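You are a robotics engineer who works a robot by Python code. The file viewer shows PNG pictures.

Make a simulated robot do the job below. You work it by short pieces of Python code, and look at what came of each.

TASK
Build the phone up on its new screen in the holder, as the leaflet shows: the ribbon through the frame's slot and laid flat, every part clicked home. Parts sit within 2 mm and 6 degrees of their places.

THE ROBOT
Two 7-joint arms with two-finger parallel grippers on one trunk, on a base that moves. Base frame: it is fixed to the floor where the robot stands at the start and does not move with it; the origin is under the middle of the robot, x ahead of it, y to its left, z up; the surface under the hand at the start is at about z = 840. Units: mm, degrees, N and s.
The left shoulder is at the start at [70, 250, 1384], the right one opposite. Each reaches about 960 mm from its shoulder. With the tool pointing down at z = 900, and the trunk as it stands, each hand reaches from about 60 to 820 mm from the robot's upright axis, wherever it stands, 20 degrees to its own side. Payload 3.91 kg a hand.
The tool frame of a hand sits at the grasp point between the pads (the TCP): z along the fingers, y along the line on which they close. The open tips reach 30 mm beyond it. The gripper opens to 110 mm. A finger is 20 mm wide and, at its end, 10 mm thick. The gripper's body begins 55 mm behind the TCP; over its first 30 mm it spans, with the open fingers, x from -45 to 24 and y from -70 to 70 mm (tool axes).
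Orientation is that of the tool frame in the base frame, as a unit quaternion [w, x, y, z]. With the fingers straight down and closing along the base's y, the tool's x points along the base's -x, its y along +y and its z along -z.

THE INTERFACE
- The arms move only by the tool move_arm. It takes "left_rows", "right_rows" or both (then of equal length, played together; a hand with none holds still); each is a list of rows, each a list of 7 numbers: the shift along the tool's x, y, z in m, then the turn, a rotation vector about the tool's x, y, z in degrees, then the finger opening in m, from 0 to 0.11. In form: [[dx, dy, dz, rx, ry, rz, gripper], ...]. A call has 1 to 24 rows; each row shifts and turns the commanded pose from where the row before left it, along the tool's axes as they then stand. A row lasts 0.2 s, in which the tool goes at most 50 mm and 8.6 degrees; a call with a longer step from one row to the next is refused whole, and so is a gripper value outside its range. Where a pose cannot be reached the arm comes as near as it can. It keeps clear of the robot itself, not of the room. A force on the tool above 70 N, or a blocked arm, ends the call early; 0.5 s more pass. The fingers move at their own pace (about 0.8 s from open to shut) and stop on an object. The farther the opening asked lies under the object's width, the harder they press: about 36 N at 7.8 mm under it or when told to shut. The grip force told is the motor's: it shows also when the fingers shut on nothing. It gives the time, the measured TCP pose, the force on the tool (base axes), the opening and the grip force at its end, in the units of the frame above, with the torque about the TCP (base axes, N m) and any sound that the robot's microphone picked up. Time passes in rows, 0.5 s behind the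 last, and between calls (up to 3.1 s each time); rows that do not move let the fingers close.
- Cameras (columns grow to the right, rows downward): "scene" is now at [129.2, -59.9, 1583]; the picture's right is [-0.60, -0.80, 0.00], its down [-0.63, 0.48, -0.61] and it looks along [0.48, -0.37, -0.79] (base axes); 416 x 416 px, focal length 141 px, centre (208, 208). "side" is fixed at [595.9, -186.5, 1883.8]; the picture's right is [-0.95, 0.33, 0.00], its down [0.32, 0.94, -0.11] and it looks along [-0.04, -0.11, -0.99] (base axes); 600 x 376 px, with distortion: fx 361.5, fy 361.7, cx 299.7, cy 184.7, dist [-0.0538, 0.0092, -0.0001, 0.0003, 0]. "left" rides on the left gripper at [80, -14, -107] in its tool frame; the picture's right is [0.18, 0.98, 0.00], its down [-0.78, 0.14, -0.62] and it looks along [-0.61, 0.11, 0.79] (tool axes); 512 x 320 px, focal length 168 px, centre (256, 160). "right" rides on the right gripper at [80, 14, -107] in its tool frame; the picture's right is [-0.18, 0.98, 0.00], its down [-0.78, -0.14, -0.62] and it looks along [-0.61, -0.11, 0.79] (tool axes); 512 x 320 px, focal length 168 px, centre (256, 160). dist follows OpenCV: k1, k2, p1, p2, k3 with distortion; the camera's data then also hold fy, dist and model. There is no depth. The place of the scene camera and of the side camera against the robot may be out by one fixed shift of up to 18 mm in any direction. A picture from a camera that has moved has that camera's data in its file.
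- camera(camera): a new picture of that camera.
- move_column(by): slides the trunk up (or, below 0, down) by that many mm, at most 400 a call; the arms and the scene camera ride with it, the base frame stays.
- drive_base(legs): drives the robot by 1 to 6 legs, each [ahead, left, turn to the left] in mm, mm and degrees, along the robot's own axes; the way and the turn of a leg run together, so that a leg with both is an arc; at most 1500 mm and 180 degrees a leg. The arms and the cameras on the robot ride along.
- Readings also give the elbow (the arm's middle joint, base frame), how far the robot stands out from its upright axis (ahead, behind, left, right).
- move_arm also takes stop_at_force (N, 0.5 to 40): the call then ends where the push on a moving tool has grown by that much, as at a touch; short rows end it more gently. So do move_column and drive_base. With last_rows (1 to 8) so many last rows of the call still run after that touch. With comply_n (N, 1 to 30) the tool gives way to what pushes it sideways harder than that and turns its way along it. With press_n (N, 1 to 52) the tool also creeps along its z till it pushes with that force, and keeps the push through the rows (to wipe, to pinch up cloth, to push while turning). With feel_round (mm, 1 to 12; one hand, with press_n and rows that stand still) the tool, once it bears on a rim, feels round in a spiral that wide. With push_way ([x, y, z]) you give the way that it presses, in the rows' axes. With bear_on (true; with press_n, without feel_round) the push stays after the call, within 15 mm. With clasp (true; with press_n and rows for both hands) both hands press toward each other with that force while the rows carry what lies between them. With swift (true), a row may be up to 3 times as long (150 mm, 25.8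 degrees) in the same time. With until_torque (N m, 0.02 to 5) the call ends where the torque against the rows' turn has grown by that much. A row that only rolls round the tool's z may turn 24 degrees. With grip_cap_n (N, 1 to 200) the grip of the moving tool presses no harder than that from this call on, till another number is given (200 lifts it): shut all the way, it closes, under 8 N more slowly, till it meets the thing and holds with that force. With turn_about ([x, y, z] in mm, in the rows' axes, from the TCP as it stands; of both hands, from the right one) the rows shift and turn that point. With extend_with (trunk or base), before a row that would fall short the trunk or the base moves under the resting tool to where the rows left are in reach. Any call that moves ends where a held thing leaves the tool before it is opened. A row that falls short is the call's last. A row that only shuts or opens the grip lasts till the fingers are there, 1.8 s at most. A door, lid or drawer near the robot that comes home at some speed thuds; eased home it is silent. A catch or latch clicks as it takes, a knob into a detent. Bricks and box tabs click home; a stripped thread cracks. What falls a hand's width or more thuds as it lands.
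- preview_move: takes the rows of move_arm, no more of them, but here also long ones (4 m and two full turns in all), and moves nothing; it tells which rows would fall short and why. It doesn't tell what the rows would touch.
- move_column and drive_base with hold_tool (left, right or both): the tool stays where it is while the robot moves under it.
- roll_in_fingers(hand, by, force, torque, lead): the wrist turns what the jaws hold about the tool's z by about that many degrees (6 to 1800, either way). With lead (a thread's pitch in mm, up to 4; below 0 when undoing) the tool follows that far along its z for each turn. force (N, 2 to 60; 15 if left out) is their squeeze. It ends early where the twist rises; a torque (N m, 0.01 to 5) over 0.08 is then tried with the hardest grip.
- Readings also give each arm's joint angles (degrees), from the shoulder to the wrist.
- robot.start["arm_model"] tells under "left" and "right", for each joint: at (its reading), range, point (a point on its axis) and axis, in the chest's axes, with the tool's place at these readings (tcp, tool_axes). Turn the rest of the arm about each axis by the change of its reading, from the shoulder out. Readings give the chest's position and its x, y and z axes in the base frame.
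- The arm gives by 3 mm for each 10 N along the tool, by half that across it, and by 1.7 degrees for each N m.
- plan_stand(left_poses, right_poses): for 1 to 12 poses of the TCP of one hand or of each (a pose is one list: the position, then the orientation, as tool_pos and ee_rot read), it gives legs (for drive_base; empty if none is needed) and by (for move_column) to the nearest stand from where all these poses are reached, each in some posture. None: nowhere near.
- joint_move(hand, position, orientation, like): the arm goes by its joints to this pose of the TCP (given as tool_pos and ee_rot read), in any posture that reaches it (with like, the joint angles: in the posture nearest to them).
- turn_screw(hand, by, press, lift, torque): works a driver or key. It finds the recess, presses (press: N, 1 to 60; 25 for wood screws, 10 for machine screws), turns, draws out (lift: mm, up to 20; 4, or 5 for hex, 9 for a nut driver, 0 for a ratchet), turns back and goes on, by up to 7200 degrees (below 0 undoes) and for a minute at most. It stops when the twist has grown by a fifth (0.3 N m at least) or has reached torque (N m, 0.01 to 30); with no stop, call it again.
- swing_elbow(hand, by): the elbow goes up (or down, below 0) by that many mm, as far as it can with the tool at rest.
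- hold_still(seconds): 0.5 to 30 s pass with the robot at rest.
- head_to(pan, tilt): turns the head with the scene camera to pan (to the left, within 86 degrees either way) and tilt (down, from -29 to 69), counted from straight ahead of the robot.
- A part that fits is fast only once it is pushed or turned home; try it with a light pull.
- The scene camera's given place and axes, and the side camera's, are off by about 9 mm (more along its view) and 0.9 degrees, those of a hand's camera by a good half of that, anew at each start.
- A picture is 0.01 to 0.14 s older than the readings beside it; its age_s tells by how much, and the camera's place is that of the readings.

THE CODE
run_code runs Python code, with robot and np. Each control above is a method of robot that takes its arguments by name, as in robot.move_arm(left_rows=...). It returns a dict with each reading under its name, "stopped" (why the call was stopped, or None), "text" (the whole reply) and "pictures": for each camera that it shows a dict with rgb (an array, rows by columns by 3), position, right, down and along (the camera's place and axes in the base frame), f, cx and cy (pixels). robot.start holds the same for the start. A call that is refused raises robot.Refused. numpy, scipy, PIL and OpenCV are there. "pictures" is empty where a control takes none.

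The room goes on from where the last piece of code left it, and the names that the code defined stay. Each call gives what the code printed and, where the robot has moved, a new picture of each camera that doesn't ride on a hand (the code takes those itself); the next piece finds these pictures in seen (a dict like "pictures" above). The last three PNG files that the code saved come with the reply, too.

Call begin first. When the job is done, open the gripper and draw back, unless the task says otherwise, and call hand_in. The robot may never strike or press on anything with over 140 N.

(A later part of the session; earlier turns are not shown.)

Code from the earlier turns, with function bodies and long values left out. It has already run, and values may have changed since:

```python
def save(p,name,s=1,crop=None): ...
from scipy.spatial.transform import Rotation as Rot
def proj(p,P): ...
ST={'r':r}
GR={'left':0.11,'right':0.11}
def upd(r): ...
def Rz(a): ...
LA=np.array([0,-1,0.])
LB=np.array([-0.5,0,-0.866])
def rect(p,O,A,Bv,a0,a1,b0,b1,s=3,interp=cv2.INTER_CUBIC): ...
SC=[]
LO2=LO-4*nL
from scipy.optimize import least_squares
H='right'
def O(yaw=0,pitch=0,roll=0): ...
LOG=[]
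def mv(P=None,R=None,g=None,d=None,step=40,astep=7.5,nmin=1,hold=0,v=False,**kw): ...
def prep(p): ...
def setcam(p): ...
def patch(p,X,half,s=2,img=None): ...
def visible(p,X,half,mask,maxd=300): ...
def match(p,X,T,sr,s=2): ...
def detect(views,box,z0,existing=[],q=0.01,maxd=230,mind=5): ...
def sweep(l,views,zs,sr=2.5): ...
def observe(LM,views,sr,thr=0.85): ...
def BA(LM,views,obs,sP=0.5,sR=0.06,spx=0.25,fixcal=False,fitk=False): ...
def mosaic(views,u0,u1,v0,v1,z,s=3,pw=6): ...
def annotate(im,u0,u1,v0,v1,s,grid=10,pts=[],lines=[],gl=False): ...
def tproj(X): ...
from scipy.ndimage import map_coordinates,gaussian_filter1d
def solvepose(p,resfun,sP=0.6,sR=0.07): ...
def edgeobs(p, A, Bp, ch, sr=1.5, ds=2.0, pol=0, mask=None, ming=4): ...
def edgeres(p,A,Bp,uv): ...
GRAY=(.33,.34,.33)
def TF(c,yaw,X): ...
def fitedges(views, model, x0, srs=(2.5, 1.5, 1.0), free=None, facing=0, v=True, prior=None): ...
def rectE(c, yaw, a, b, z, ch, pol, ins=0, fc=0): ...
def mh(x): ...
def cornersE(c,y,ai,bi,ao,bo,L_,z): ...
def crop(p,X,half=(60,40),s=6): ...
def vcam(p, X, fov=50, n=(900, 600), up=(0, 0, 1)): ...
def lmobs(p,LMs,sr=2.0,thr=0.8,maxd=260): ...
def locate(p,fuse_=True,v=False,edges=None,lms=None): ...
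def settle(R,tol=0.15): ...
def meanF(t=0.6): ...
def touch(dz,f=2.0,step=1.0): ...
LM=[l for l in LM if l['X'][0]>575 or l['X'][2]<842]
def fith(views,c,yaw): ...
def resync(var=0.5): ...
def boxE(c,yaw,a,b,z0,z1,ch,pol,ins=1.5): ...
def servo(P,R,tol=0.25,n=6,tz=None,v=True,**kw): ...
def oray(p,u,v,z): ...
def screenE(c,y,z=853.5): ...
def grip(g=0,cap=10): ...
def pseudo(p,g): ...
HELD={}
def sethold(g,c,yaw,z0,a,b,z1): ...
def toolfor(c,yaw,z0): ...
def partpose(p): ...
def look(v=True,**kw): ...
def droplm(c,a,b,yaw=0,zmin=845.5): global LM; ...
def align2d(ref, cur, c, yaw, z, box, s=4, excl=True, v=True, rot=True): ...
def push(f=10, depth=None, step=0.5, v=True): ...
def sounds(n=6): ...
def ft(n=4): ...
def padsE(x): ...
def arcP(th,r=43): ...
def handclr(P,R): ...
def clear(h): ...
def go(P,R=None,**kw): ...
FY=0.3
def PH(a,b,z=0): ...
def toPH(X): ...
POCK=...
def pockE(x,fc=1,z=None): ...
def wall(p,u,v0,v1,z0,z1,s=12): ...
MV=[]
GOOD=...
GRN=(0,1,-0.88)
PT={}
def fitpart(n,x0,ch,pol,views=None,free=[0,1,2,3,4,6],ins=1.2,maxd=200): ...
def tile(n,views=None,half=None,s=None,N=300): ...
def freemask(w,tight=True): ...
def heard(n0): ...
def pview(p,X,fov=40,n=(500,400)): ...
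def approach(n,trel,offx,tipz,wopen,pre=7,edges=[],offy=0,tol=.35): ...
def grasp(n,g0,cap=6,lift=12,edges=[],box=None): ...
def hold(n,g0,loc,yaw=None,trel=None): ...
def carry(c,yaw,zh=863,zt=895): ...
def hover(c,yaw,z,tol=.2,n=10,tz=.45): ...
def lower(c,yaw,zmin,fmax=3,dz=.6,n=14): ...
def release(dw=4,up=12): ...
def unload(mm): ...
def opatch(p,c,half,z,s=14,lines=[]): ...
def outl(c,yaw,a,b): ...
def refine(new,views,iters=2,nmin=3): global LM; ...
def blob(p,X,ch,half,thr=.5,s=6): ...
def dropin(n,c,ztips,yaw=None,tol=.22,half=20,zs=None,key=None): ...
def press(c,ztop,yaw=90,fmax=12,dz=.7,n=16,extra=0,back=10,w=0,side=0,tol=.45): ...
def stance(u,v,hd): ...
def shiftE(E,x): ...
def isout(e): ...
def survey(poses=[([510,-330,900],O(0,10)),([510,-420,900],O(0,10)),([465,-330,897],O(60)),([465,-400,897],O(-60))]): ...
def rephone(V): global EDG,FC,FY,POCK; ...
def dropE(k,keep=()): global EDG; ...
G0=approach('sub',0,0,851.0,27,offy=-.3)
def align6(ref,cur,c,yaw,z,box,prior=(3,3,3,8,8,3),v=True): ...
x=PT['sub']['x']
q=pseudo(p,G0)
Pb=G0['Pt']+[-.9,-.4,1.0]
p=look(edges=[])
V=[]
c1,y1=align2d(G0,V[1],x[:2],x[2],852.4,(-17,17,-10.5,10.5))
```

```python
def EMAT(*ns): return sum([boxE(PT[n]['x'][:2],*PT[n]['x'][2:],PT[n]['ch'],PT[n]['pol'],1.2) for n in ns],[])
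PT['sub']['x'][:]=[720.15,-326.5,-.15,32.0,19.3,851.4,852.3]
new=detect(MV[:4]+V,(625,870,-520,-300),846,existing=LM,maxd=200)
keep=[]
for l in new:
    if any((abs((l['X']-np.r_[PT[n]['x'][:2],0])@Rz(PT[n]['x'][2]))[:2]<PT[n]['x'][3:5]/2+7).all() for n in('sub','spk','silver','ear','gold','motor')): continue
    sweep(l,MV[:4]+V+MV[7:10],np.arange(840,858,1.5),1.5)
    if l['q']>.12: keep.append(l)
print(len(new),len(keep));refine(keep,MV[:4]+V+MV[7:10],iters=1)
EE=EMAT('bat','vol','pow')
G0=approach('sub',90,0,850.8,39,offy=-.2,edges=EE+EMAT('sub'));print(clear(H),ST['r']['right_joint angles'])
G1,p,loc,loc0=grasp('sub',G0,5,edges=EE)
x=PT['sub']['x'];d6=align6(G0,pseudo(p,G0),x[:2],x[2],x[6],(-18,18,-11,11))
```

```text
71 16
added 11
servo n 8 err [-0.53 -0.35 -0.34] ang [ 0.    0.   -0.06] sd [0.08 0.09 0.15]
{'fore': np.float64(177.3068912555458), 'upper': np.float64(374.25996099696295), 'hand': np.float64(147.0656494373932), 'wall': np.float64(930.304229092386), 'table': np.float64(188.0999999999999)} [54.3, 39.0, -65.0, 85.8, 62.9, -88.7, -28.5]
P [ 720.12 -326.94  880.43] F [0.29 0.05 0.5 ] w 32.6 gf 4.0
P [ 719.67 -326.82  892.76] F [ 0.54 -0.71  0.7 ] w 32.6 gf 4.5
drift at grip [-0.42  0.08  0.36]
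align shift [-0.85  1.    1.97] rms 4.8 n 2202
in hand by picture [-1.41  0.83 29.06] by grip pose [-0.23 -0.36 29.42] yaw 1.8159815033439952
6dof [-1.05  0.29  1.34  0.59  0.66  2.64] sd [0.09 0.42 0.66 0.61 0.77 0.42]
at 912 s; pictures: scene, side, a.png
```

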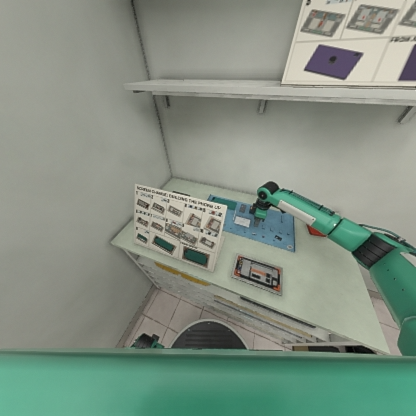

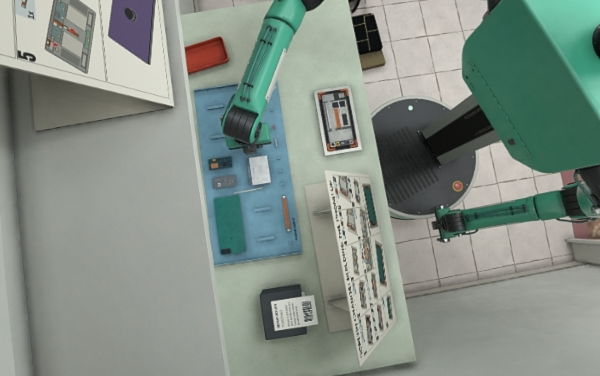

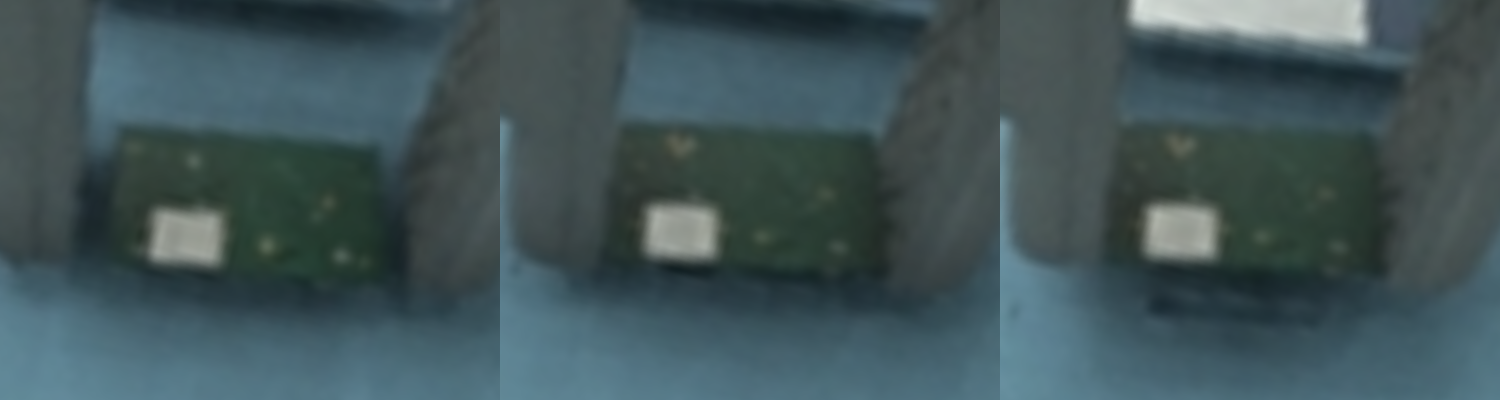

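```python
Pb=G0['Pt']+[1.0,0,0]
mv(Pb+[0,0,4],step=3,hold=1);p=servo(Pb+[0,0,1.5],G0['Rt'],.5,3,tz=.6,edges=EE)
for i in range(9):
    mv(d=[0,0,-.5]);F,T=ft(5);p=look(False,edges=EE)
    c1,y1=align2d(G0,pseudo(p,G0),x[:2],x[2],x[6],(-16,16,-10,10),v=False)
    print('dz %.2f'%(p['Pt'][2]-G0['Pt'][2]),'F',F,'app',c1-x[:2],round(y1,2))
    if F[2]>1.6: break
mv(d=[0,0,8],step=2,hold=1);p=look(False,edges=EE);print(align2d(G0,pseudo(p,G0),x[:2],x[2],x[6],(-16,16,-10,10)))
```

```text
servo n 3 err [-0.61  0.08  0.49] ang [-0.26 -0.31  0.06] sd [0.08 0.09 0.16]
dz 1.44 F [ 0.28 -0.04  0.03] app [-0.84  1.03] 1.91
dz 1.47 F [ 0.07  0.08 -0.03] app [-0.84  1.01] 1.82
dz 0.36 F [-0.13  0.1  -0.1 ] app [-0.81  0.99] 1.85
dz 0.27 F [-0.12  0.09  0.08] app [-0.82  0.99] 1.88
dz -0.36 F [ 0.15 -0.16  0.92] app [-0.82  1.12] 1.91
dz -0.66 F [0.22 0.54 2.55] app [-0.79  1.16] 1.71
align shift [-0.75  1.    1.74] rms 5.8 n 2317
(array([ 719.4, -325.5]), np.float64(1.5935648036897216))
at 925 s; pictures: scene, side
```

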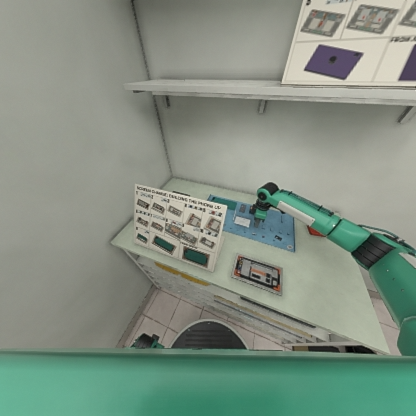

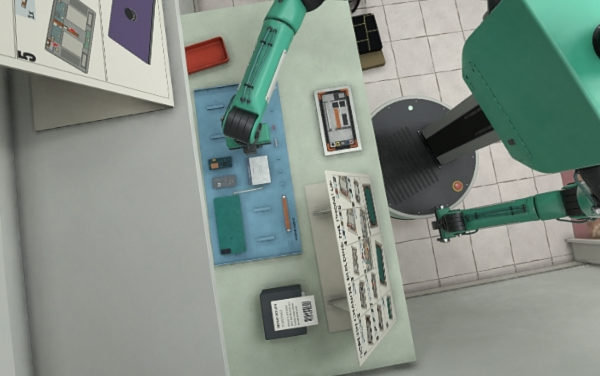

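```python
sethold(G0,[720.15-.85,-326.5+.6],0.4,852.05,32.7,19.7,855);HELD['n']='sub'
PT['sub']['x'][3:5]=32.7,19.7
c=np.array(POCK['sub'][:2]);p=carry(c,FY,zh=866)
print(align2d(G0,pseudo(p,G0),x[:2],x[2],x[6],(-15,15,-9,9)))
p=dropin('sub',c,861.9,key='sub',half=25,tol=.25)
```

```text
servo n 3 err [ 0.22 -0.02 -0.04] ang [-0.13  0.02 -0.07] sd [0.09 0.13 0.12]
align shift [-0.6   1.12  0.84] rms 5.7 n 2081
(array([ 719.55, -325.38]), np.float64(0.6900760256088282))
servo n 3 err [-0.09  0.02 -0.17] ang [-0.13  0.02 -0.07] sd [0.1  0.13 0.13]
part [ 482.13 -435.84  863.32] [-0.22 -0.01  0.02]
loc [ 483.29 -436.29  903.2 ] d [-0.55 -0.09 -0.12 -0.01 -0.02  0.07] sd [0.09 0.12 0.12] lm 13 edges 11 med 0.35
[]
at 940 s; pictures: scene, side, b.png
```

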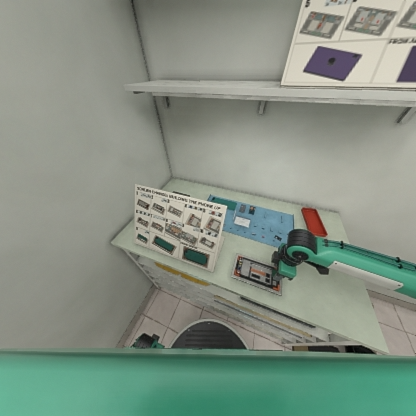

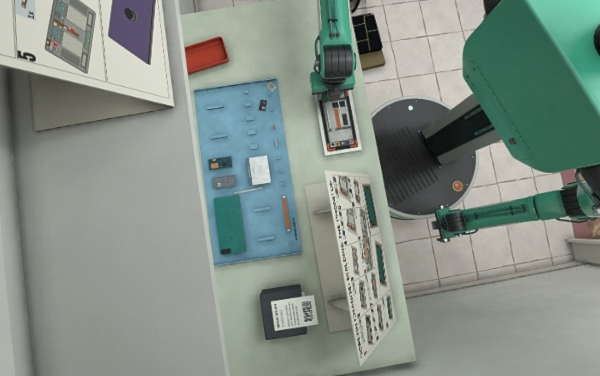

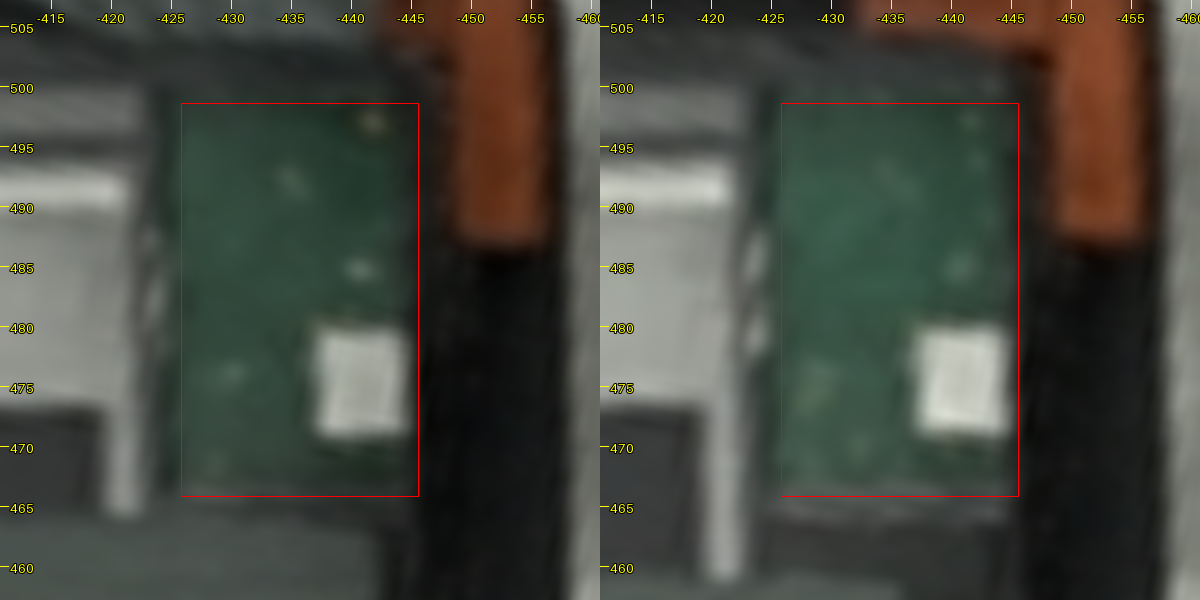

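```python
go([520,-420,897],O(0,35),g=0,hold=1);p2=look()
save(vcam(p2,[470,-432,857],70,(1100,800))[0],'a.png')
p=press([481,-433.5],858.3,yaw=0,n=7)
```

```text
loc [ 518.96 -421.22  896.77] d [-0.85 -1.17 -0.51 -0.06  0.01 -0.02] sd [0.06 0.06 0.08] lm 0 edges 21 med 0.27
  tip z 858.68 dxy [-0.09 -0.33] F [-0.13 -0.   -0.17] []
  tip z 857.88 dxy [-0.17  0.02] F [0.27 0.07 0.22] []
  tip z 857.87 dxy [-0.21  0.09] F [ 0.14 -0.08  0.31] []
  tip z 857.78 dxy [-0.15 -0.17] F [-0.3   0.59  2.1 ] ['heard: snap']
heard ['heard: snap']
at 956 s; pictures: scene, side, a.png
```

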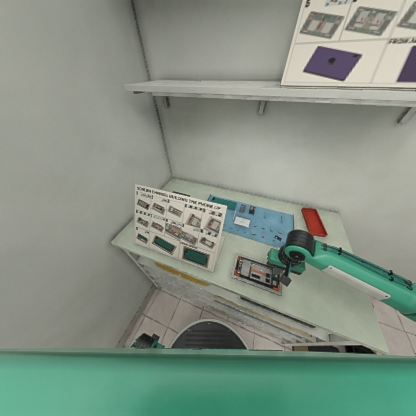

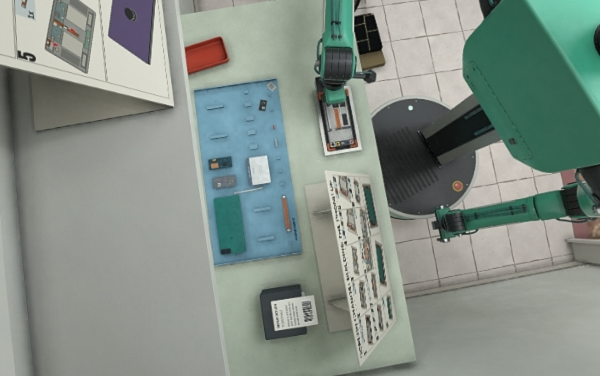

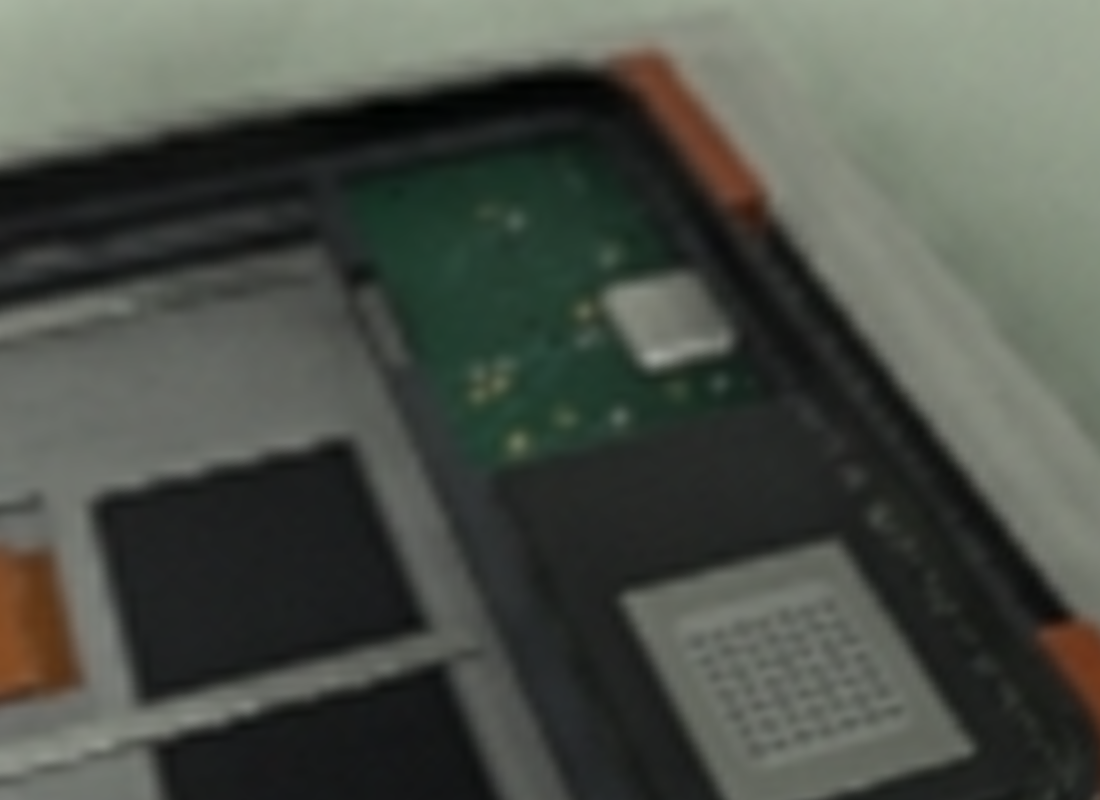

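```python
go([600,-360,930],O(0));go([800,-292,910],O(0),g=42)
V=[]
for P,o in[([824,-292,897],O(0)),([850,-270,897],O(0,15)),([850,-265,897],O(0,45)),([822,-215,897],O(90)),([822,-270,897],O(80))]:
    go(P,o,hold=1);V.append(look(edges=[]));print(ST['r']['right_joint angles'])
MB=V
fitpart('main',PT['main']['x'],GRAY,-1,views=GOOD+V,maxd=220,free=[0,1,2,3,4])
bx=(778,865,-320,-210)
annotate(mosaic(V,*bx,852.5,12,pw=8),*bx,12,10,lines=outl(PT['main']['x'][:2],*PT['main']['x'][2:5])).save('a.png')
save(vcam(V[2],[815,-265,852],110,(1400,700))[0],'b.png')
```

```text
loc [ 823.66 -291.77  898.12] d [-0.38  0.27  0.34  0.    0.02 -0.07] sd [0.07 0.09 0.13] lm 22 edges 0 med 0.48
[57.9, 23.5, -51.6, 58.1, 52.8, -92.9, 44.2]
loc [ 850.24 -269.68  896.43] d [ 0.1   0.42 -0.28  0.01 -0.01 -0.02] sd [0.12 0.11 0.21] lm 7 edges 0 med 0.36
[56.9, 23.4, -54.1, 62.0, 42.5, -82.4, 48.8]
loc [ 850.   -264.47  896.99] d [ 0. -0. -0.  0.  0.  0.] sd [0.6 0.6 0.6] lm 0 edges 0 med None
[50.2, 28.6, -60.6, 77.9, 13.7, -69.0, 68.9]
loc [ 821.62 -213.91  897.45] d [-0.16  0.4   0.03  0.01 -0.01  0.08] sd [0.11 0.11 0.23] lm 35 edges 0 med 0.3
[68.0, 17.5, -71.7, 48.8, 66.9, -84.4, -40.3]
loc [ 823.53 -270.3   896.76] d [ 0.5   0.06 -0.02  0.01 -0.03  0.04] sd [0.12 0.17 0.25] lm 26 edges 0 med 0.3
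[67.1, 25.2, -72.2, 56.5, 68.3, -84.8, -30.8]
main 7 fit [ 822.49 -291.75   -0.6    67.51   31.85  851.4   852.23] med px 0.096 n [65, 89, 28, 124, 0, 71, 45, 64]
at 969 s; pictures: scene, side, a.png, b.png
```

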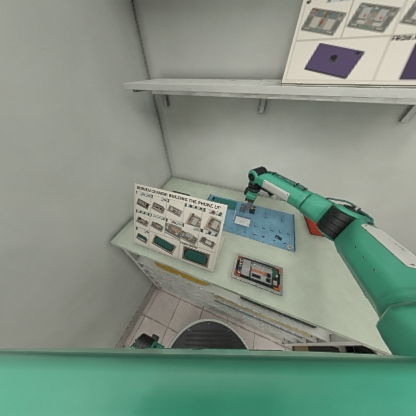

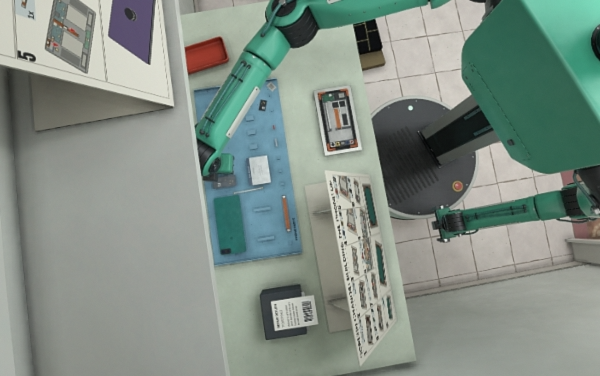

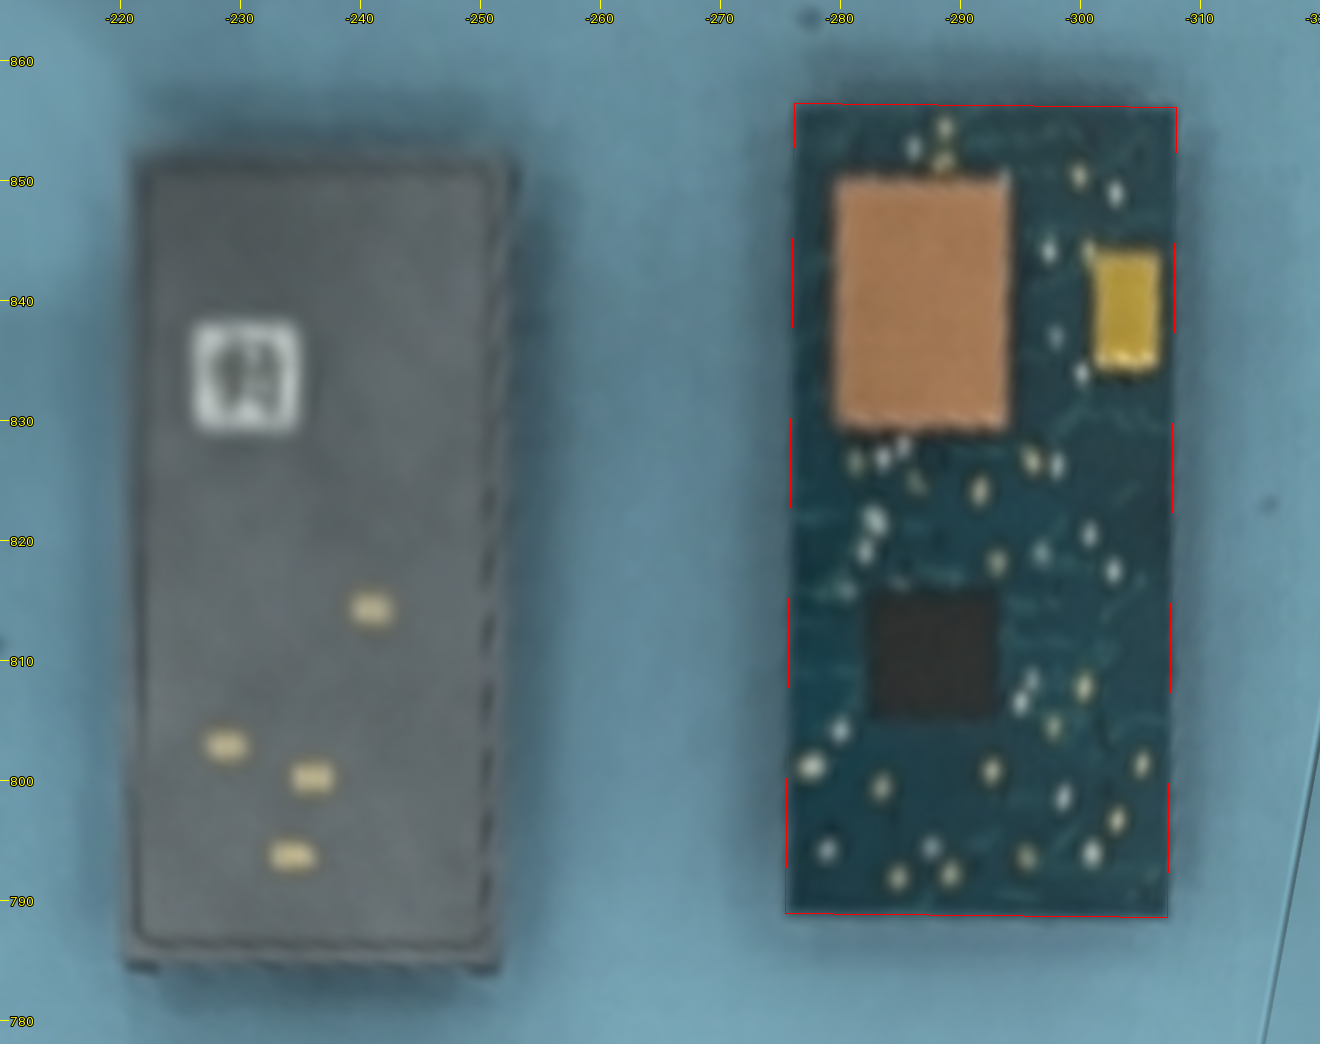

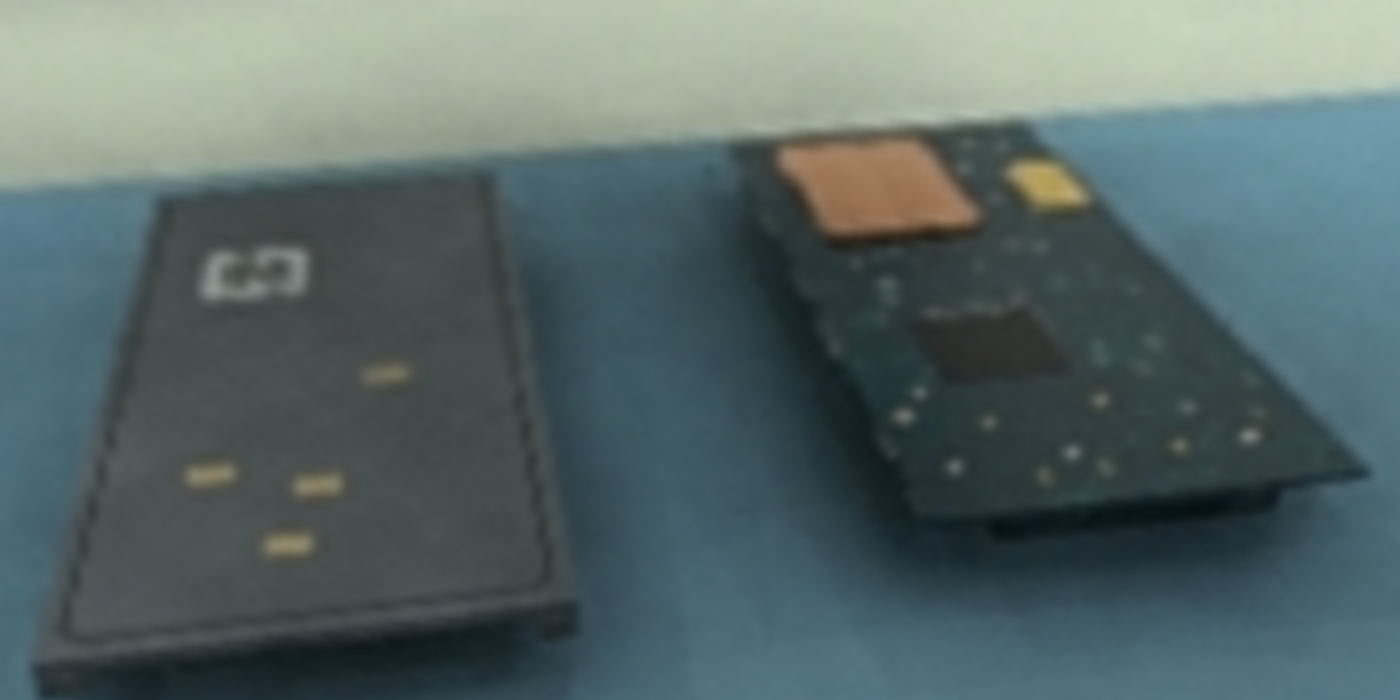

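```python
def grip(g=0,cap=10):
    n=GRW.get('w')
    if n:
        w0=GR[H]*1000;ws=np.r_[np.arange(w0,n+1.5,-1.0),np.arange(n+1.5,n-2.1,-.3)][:24]
        r=upd(robot.move_arm(right_rows=[[0,0,0,0,0,0,float(max(w,0))/1000] for w in ws],grip_cap_n=cap));LOG.append(r['text']);print('ramp',r['right_gripper_width'],r['right_grasp_force'])
        GR[H]=float(max(ws[-1],0))/1000
        r=mv(hold=2,v=True);GRW.clear();return r
    GR[H]=g/1000
    r=upd(robot.move_arm(right_rows=[[0,0,0,0,0,0,GR[H]]]*3,grip_cap_n=cap));LOG.append(r['text'])
    r=mv(hold=2,v=True);return r
GRW={}
EE=EMAT('bat')
go([822,-292,905],O(0))
G0=approach('main',0,2,850.9,38,offy=-.1,edges=EE+EMAT('main'));print(clear(H),ST['r']['right_joint angles'])
GRW['w']=31.8
G1,p,loc,loc0=grasp('main',G0,8,edges=EE)
x=PT['main']['x'];d6=align6(G0,pseudo(p,G0),x[:2],x[2],x[6],(-34,34,-16,16))
```

```text
servo n 1 err [-0.07 -0.29 -0.11] ang [ 0.22  0.13 -0.04] sd [0.06 0.05 0.1 ]
{'fore': np.float64(220.56169085544997), 'upper': np.float64(300.78751880505365), 'hand': np.float64(178.82677590657542), 'wall': np.float64(838.2353864615159), 'table': np.float64(201.0999999999999)} [61.8, 25.7, -63.8, 56.3, 62.3, -86.2, 46.6]
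ramp 32.2 0.0
P [ 824.39 -292.62  880.76] F [ 0.23 -0.16  0.3 ] w 31.5 gf 9.0
P [ 824.36 -292.45  892.63] F [ 0.1   0.02 -0.5 ] w 31.3 gf 8.6
drift at grip [-0.2   0.3  -0.09]
align shift [-0.   -0.12  0.01] rms 4.9 n 7910
in hand by picture [ 1.77  0.68 29.4 ] by grip pose [ 1.56  0.6  29.31] yaw -0.5883443754477592
6dof [ 0.09 -0.15 -0.17 -0.68  0.05 -0.05] sd [0.07 0.02 0.13 0.14 0.09 0.03]
at 982 s; pictures: scene, side, a.png
```

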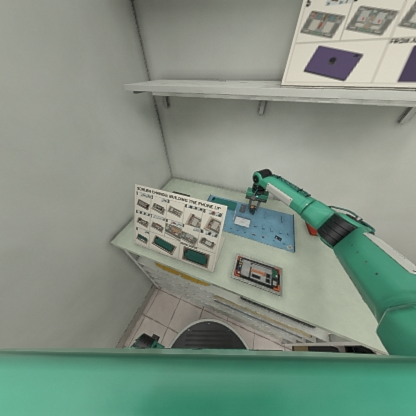

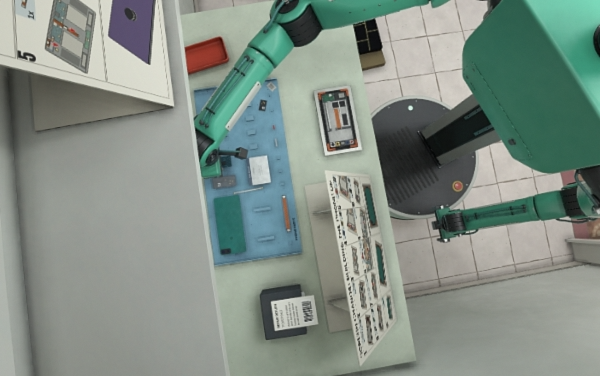

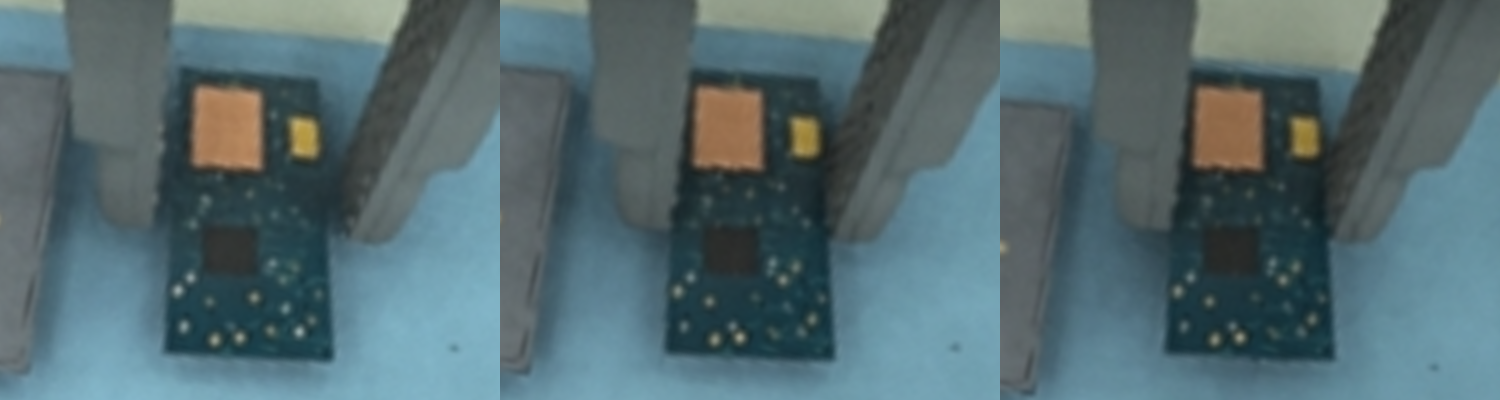

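```python
hold('main',G0,np.array([1.75,0.66,29.4]),yaw=-0.59); c=np.array(POCK['main'][:2]); print(HELD, PT['main']['x'])
p=carry(c,FY,zh=866)
print(partpose(p))
save(np.hstack([opatch(p,c,45,866+1,300/45,outl(c,FY,PT['main']['x'][3],PT['main']['x'][4]))]),'b.png')
save(p['rgb'],'c.png')
```

```text
{'Pg': array([ 824.41, -292.67,  880.79]), 'Rg': array([[-1.  ,  0.01, -0.01],
       [ 0.01,  1.  ,  0.  ],
       [ 0.01,  0.  , -1.  ]]), 'c': array([ 822.51, -291.89,  851.4 ]), 'yaw': -0.59, 'g': {'position': array([ 736.3 , -271.33,  993.57]), 'right': array([0.19, 0.98, 0.01]), 'down': array([ 0.78, -0.16,  0.61]), 'along': array([ 0.6 , -0.1 , -0.79]), 'f': np.float64(167.72528305110535), 'cx': 256.0, 'cy': 160.0, 'age_s': 0.022, 'rgb': array([[[143, 196, 213],
        [143, 196, 214],
        [144, 197, 215],
        ...,
        [134, 184, 201],
        [134, 184, 202],
        [134, 184, 202]],

       [[141, 195, 211],
        [142, 195, 213],
        [144, 197, 215],
        ...,
        [135, 185, 202],
        [136, 186, 204],
        [136, 185, 203]],

       [[140, 194, 211],
        [141, 194, 212],
        [143, 196, 215],
        ...,
        [134, 185, 202],
        [135, 185, 204],
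        [134, 184, 202]],

       ...,

       [[237, 242, 226],
        [237, 241, 225],
        [238, 242, 226],
        ...,
        [210, 221, 206],
        [210, 222, 207],
        [211, 222, 207]],

       [[236, 241, 224],
        [236, 241, 225],
        [237, 242, 226],
        ...,
        [210, 221, 207],
        [210, 221, 206],
        [210, 221, 207]],

       [[237, 240, 225],
        [235, 240, 225],
        [236, 241, 225],
        ...,
        [212, 223, 207],
        [212, 223, 208],
        [212, 221, 207]]], shape=(320, 512, 3), dtype=uint8), 'P': array([ 824.48, -292.39,  880.86]), 'Praw': array([ 824.5 , -292.44,  880.5 ]), 'R': array([[-1.  ,  0.01, -0.  ],
       [ 0.01,  1.  ,  0.  ],
       [ 0.  ,  0.  , -1.  ]]), 'w': 38.3, 'h': 'right', 'mask': array([[0, 0, 0, ..., 0, 0, 0],
       [0, 1, 1, ..., 1, 1, 0],
       [0, 1, 1, ..., 1, 1, 0],
       ...,
       [0, 1, 1, ..., 1, 1, 0],
       [0, 1, 1, ..., 1, 1, 0],
       [0, 0, 0, ..., 0, 0, 0]], shape=(320, 512), dtype=uint8), 'Rt': array([[-1.  ,  0.01, -0.01],
       [ 0.01,  1.  ,  0.  ],
       [ 0.01,  0.  , -1.  ]]), 'Pc': array([ 824.81, -291.89,  879.87]), 'P0': array([ 824.59, -292.23,  880.53]), 'Pt': array([ 824.41, -292.67,  880.79]), 'R0': array([[-1.  ,  0.01, -0.01],
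       [ 0.01,  1.  ,  0.  ],
       [ 0.01,  0.  , -1.  ]]), 'g': array([[182., 182., 183., ..., 171., 171., 171.],
       [181., 181., 183., ..., 172., 173., 172.],
       [180., 180., 182., ..., 172., 172., 171.],
       ...,
       [239., 238., 239., ..., 216., 217., 217.],
       [238., 238., 239., ..., 216., 216., 216.],
       [237., 237., 238., ..., 218., 218., 217.]], shape=(320, 512), dtype=float32), 'ch(1, 0, -0.63)': array([[ 8.81,  8.18,  8.55, ...,  7.37,  6.74,  6.74],
       [ 8.07,  7.81,  8.55, ...,  7.74,  7.48,  8.11],
       [ 7.07,  7.44,  7.55, ...,  6.74,  6.48,  6.74],
       ...,
       [94.62, 95.25, 95.62, ..., 80.22, 79.59, 80.59],
       [94.88, 94.25, 94.62, ..., 79.59, 80.22, 79.59],
       [95.25, 93.25, 94.25, ..., 81.59, 80.96, 81.59]], shape=(320, 512), dtype=float32), 'ch(0.33, 0.34, 0.33)': array([[184.12, 184.45, 185.45, ..., 173.11, 173.44, 173.44],
       [182.46, 183.45, 185.45, ..., 174.11, 175.44, 174.77],
       [181.79, 182.45, 184.78, ..., 173.78, 174.77, 173.44],
       ...,
       [235.07, 234.4 , 235.4 , ..., 212.42, 213.09, 213.42],
       [233.74, 234.07, 235.07, ..., 212.75, 212.42, 212.75],
       [234.06, 233.4 , 234.07, ..., 214.09, 214.42, 213.41]], shape=(320, 512), dtype=float32), 'sd': array([0.06, 0.05, 0.1 ])}, 'box': array([[ 36.68, -16.52,  29.53],
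       [ 36.69, -16.51,  27.2 ],
       [ 36.73,  17.73,  29.65],
       [ 36.74,  17.74,  27.31],
       [-33.23, -16.41,  29.15],
       [-33.22, -16.4 ,  26.82],
       [-33.18,  17.84,  29.27],
       [-33.17,  17.84,  26.94]]), 'n': 'main'} [ 822.49 -291.75   -0.6    67.51   31.85  851.4   852.23]
servo n 1 err [ 0.34  0.2  -0.29] ang [-0.22 -0.08 -0.25] sd [0.09 0.07 0.12]
(array([ 465.45, -318.41,  865.7 ]), array([-0.07, -0.13, -0.26]))
at 991 s; pictures: scene, side, b.png, c.png
```

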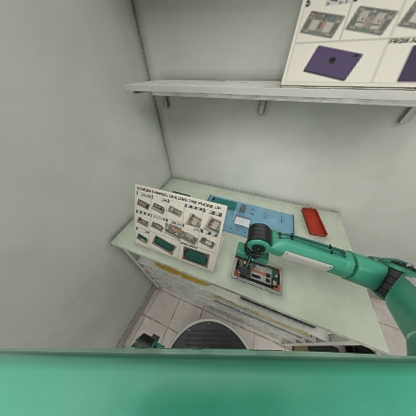

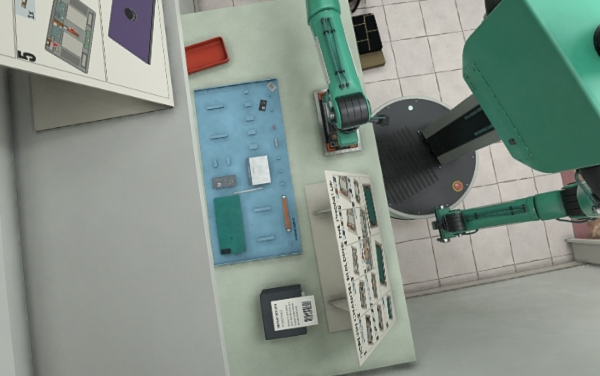

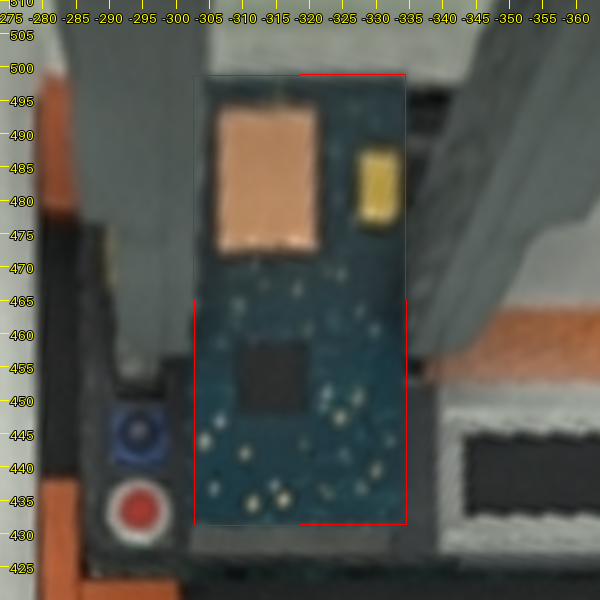

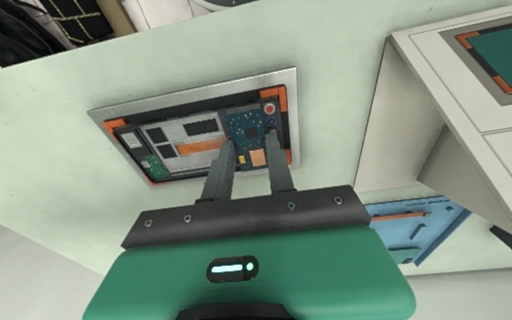

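```python
p=dropin('main',c,860.6,key='main',half=42,tol=.25)
print(ST['r']['text'][:600])
```

```text
servo n 1 err [-0.21  0.2   0.19] ang [-0.11  0.05  0.1 ] sd [0.09 0.07 0.12]
part [ 464.81 -318.4   861.41] [-0.02  0.04  0.23]
loc [ 466.4  -318.82  903.12] d [-0.43  0.41 -0.03  0.06 -0.05 -0.09] sd [0.1  0.08 0.14] lm 0 edges 24 med 0.62
[]
time_s: 995.8
left_tool_pos: [78.5, -9.3, 455.3]
left_ee_rot: [-0.015, 0.078, 0.996, 0.028]
left_ft_force: [0.2, 0.7, -0.5]
left_mean force: [0.0, -0.04, -0.1]
left_wrist_torque: [0.03, 0.0, -0.01]
left_gripper_width: 110.1
left_grasp_force: 0.1
left_joint angles: [-28.2, 12.6, -15.3, 76.4, 0.5, -47.9, 0.5]
left_elbow: [-170.9, 6.8, 915.4]
right_tool_pos: [401.4, -399.3, 903.0]
right_ee_rot: [-0.003, 0.09, 0.996, 0.001]
right_ft_force: [-0.9, -0.8, -0.1]
right_mean force: [-0.07, -0.28, -0.08]
right_wrist_torque: [-0.03, -0.01, 0.03]
right_gripper_width: 45.4
right_grasp_force: 0.0
right_joint
at 996 s; pictures: scene, side, b.png
```

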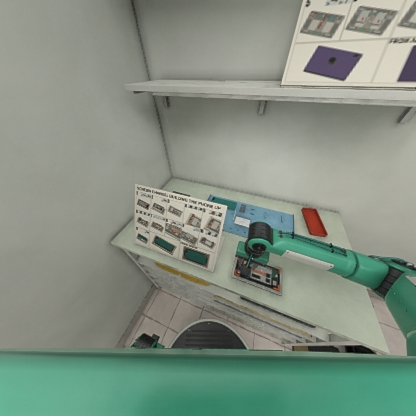

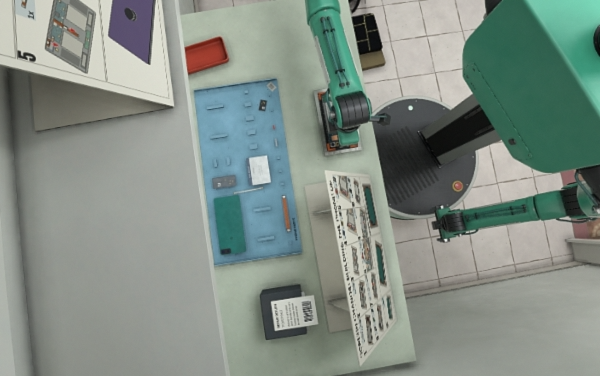

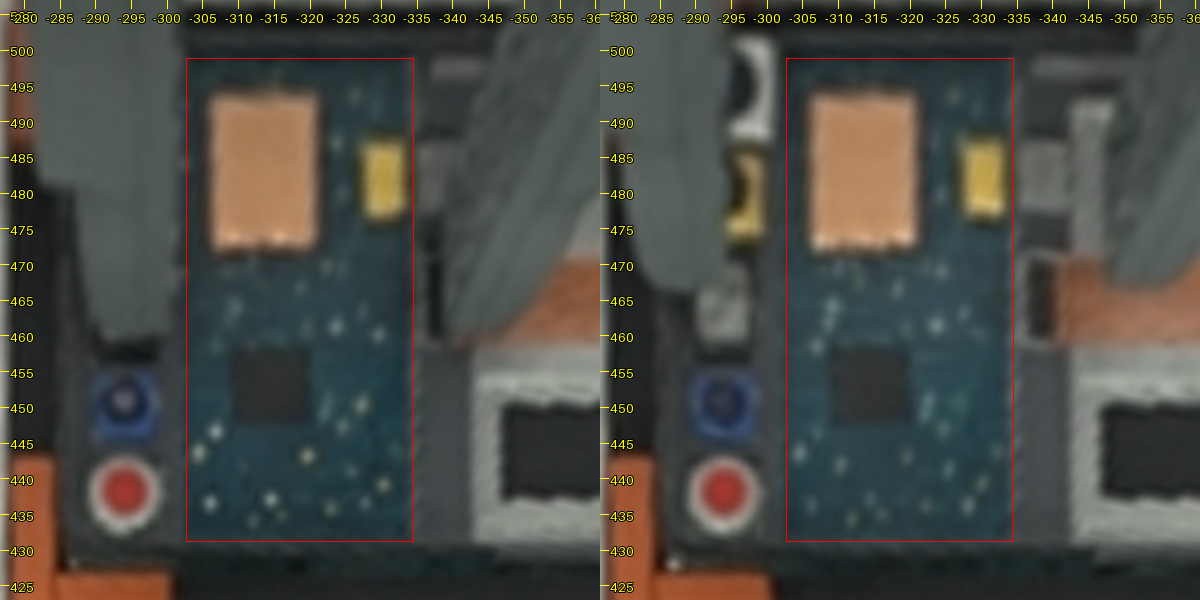

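```python
p=press(c,857.6,yaw=0,fmax=12)
save(opatch(p,c,42,855.7,300/42,outl(c,FY,PT['main']['x'][3],PT['main']['x'][4])),'b.png')
```

```text
tip z 857.51 dxy [-0.87 -0.85] F [-0.09  0.03 -0.25] []
  tip z 857.69 dxy [-0.62 -0.4 ] F [-0.46 -1.01  2.06] ['heard: snap']
heard ['heard: snap']
at 1005 s; pictures: scene, side, b.png
```

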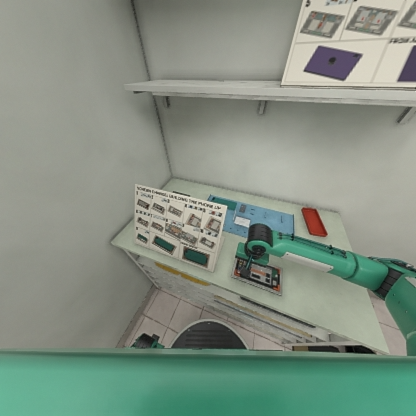

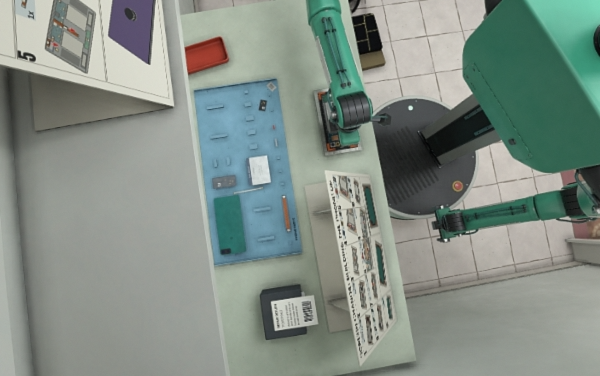

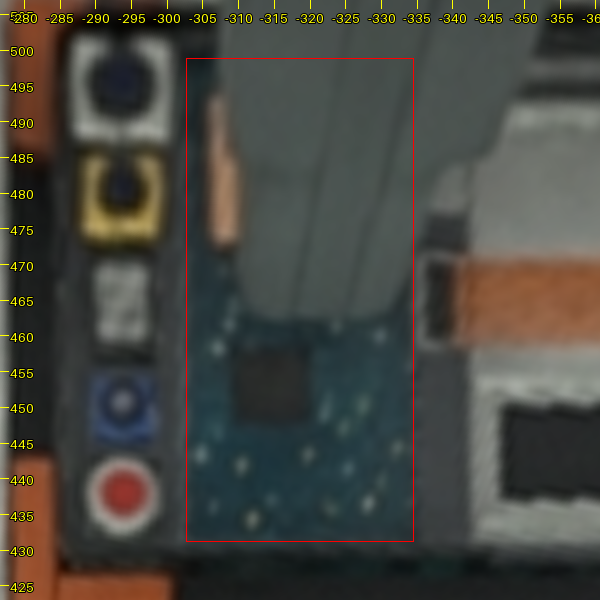

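```python
save(np.vstack([np.hstack([rect(SC[i],LO2,LA,LB,85,175,115,209,7) for i in (17,16)])]),'a.png')
save(np.vstack([np.hstack([rect(SC[i],LO2,LA,LB,165,255,115,209,7) for i in (15,14)])]),'b.png')
save(np.vstack([np.hstack([rect(SC[i],LO2,LA,LB,245,335,115,209,7) for i in (13,12)])]),'c.png')
```

```text
at 1005 s; pictures: a.png, b.png, c.png
```

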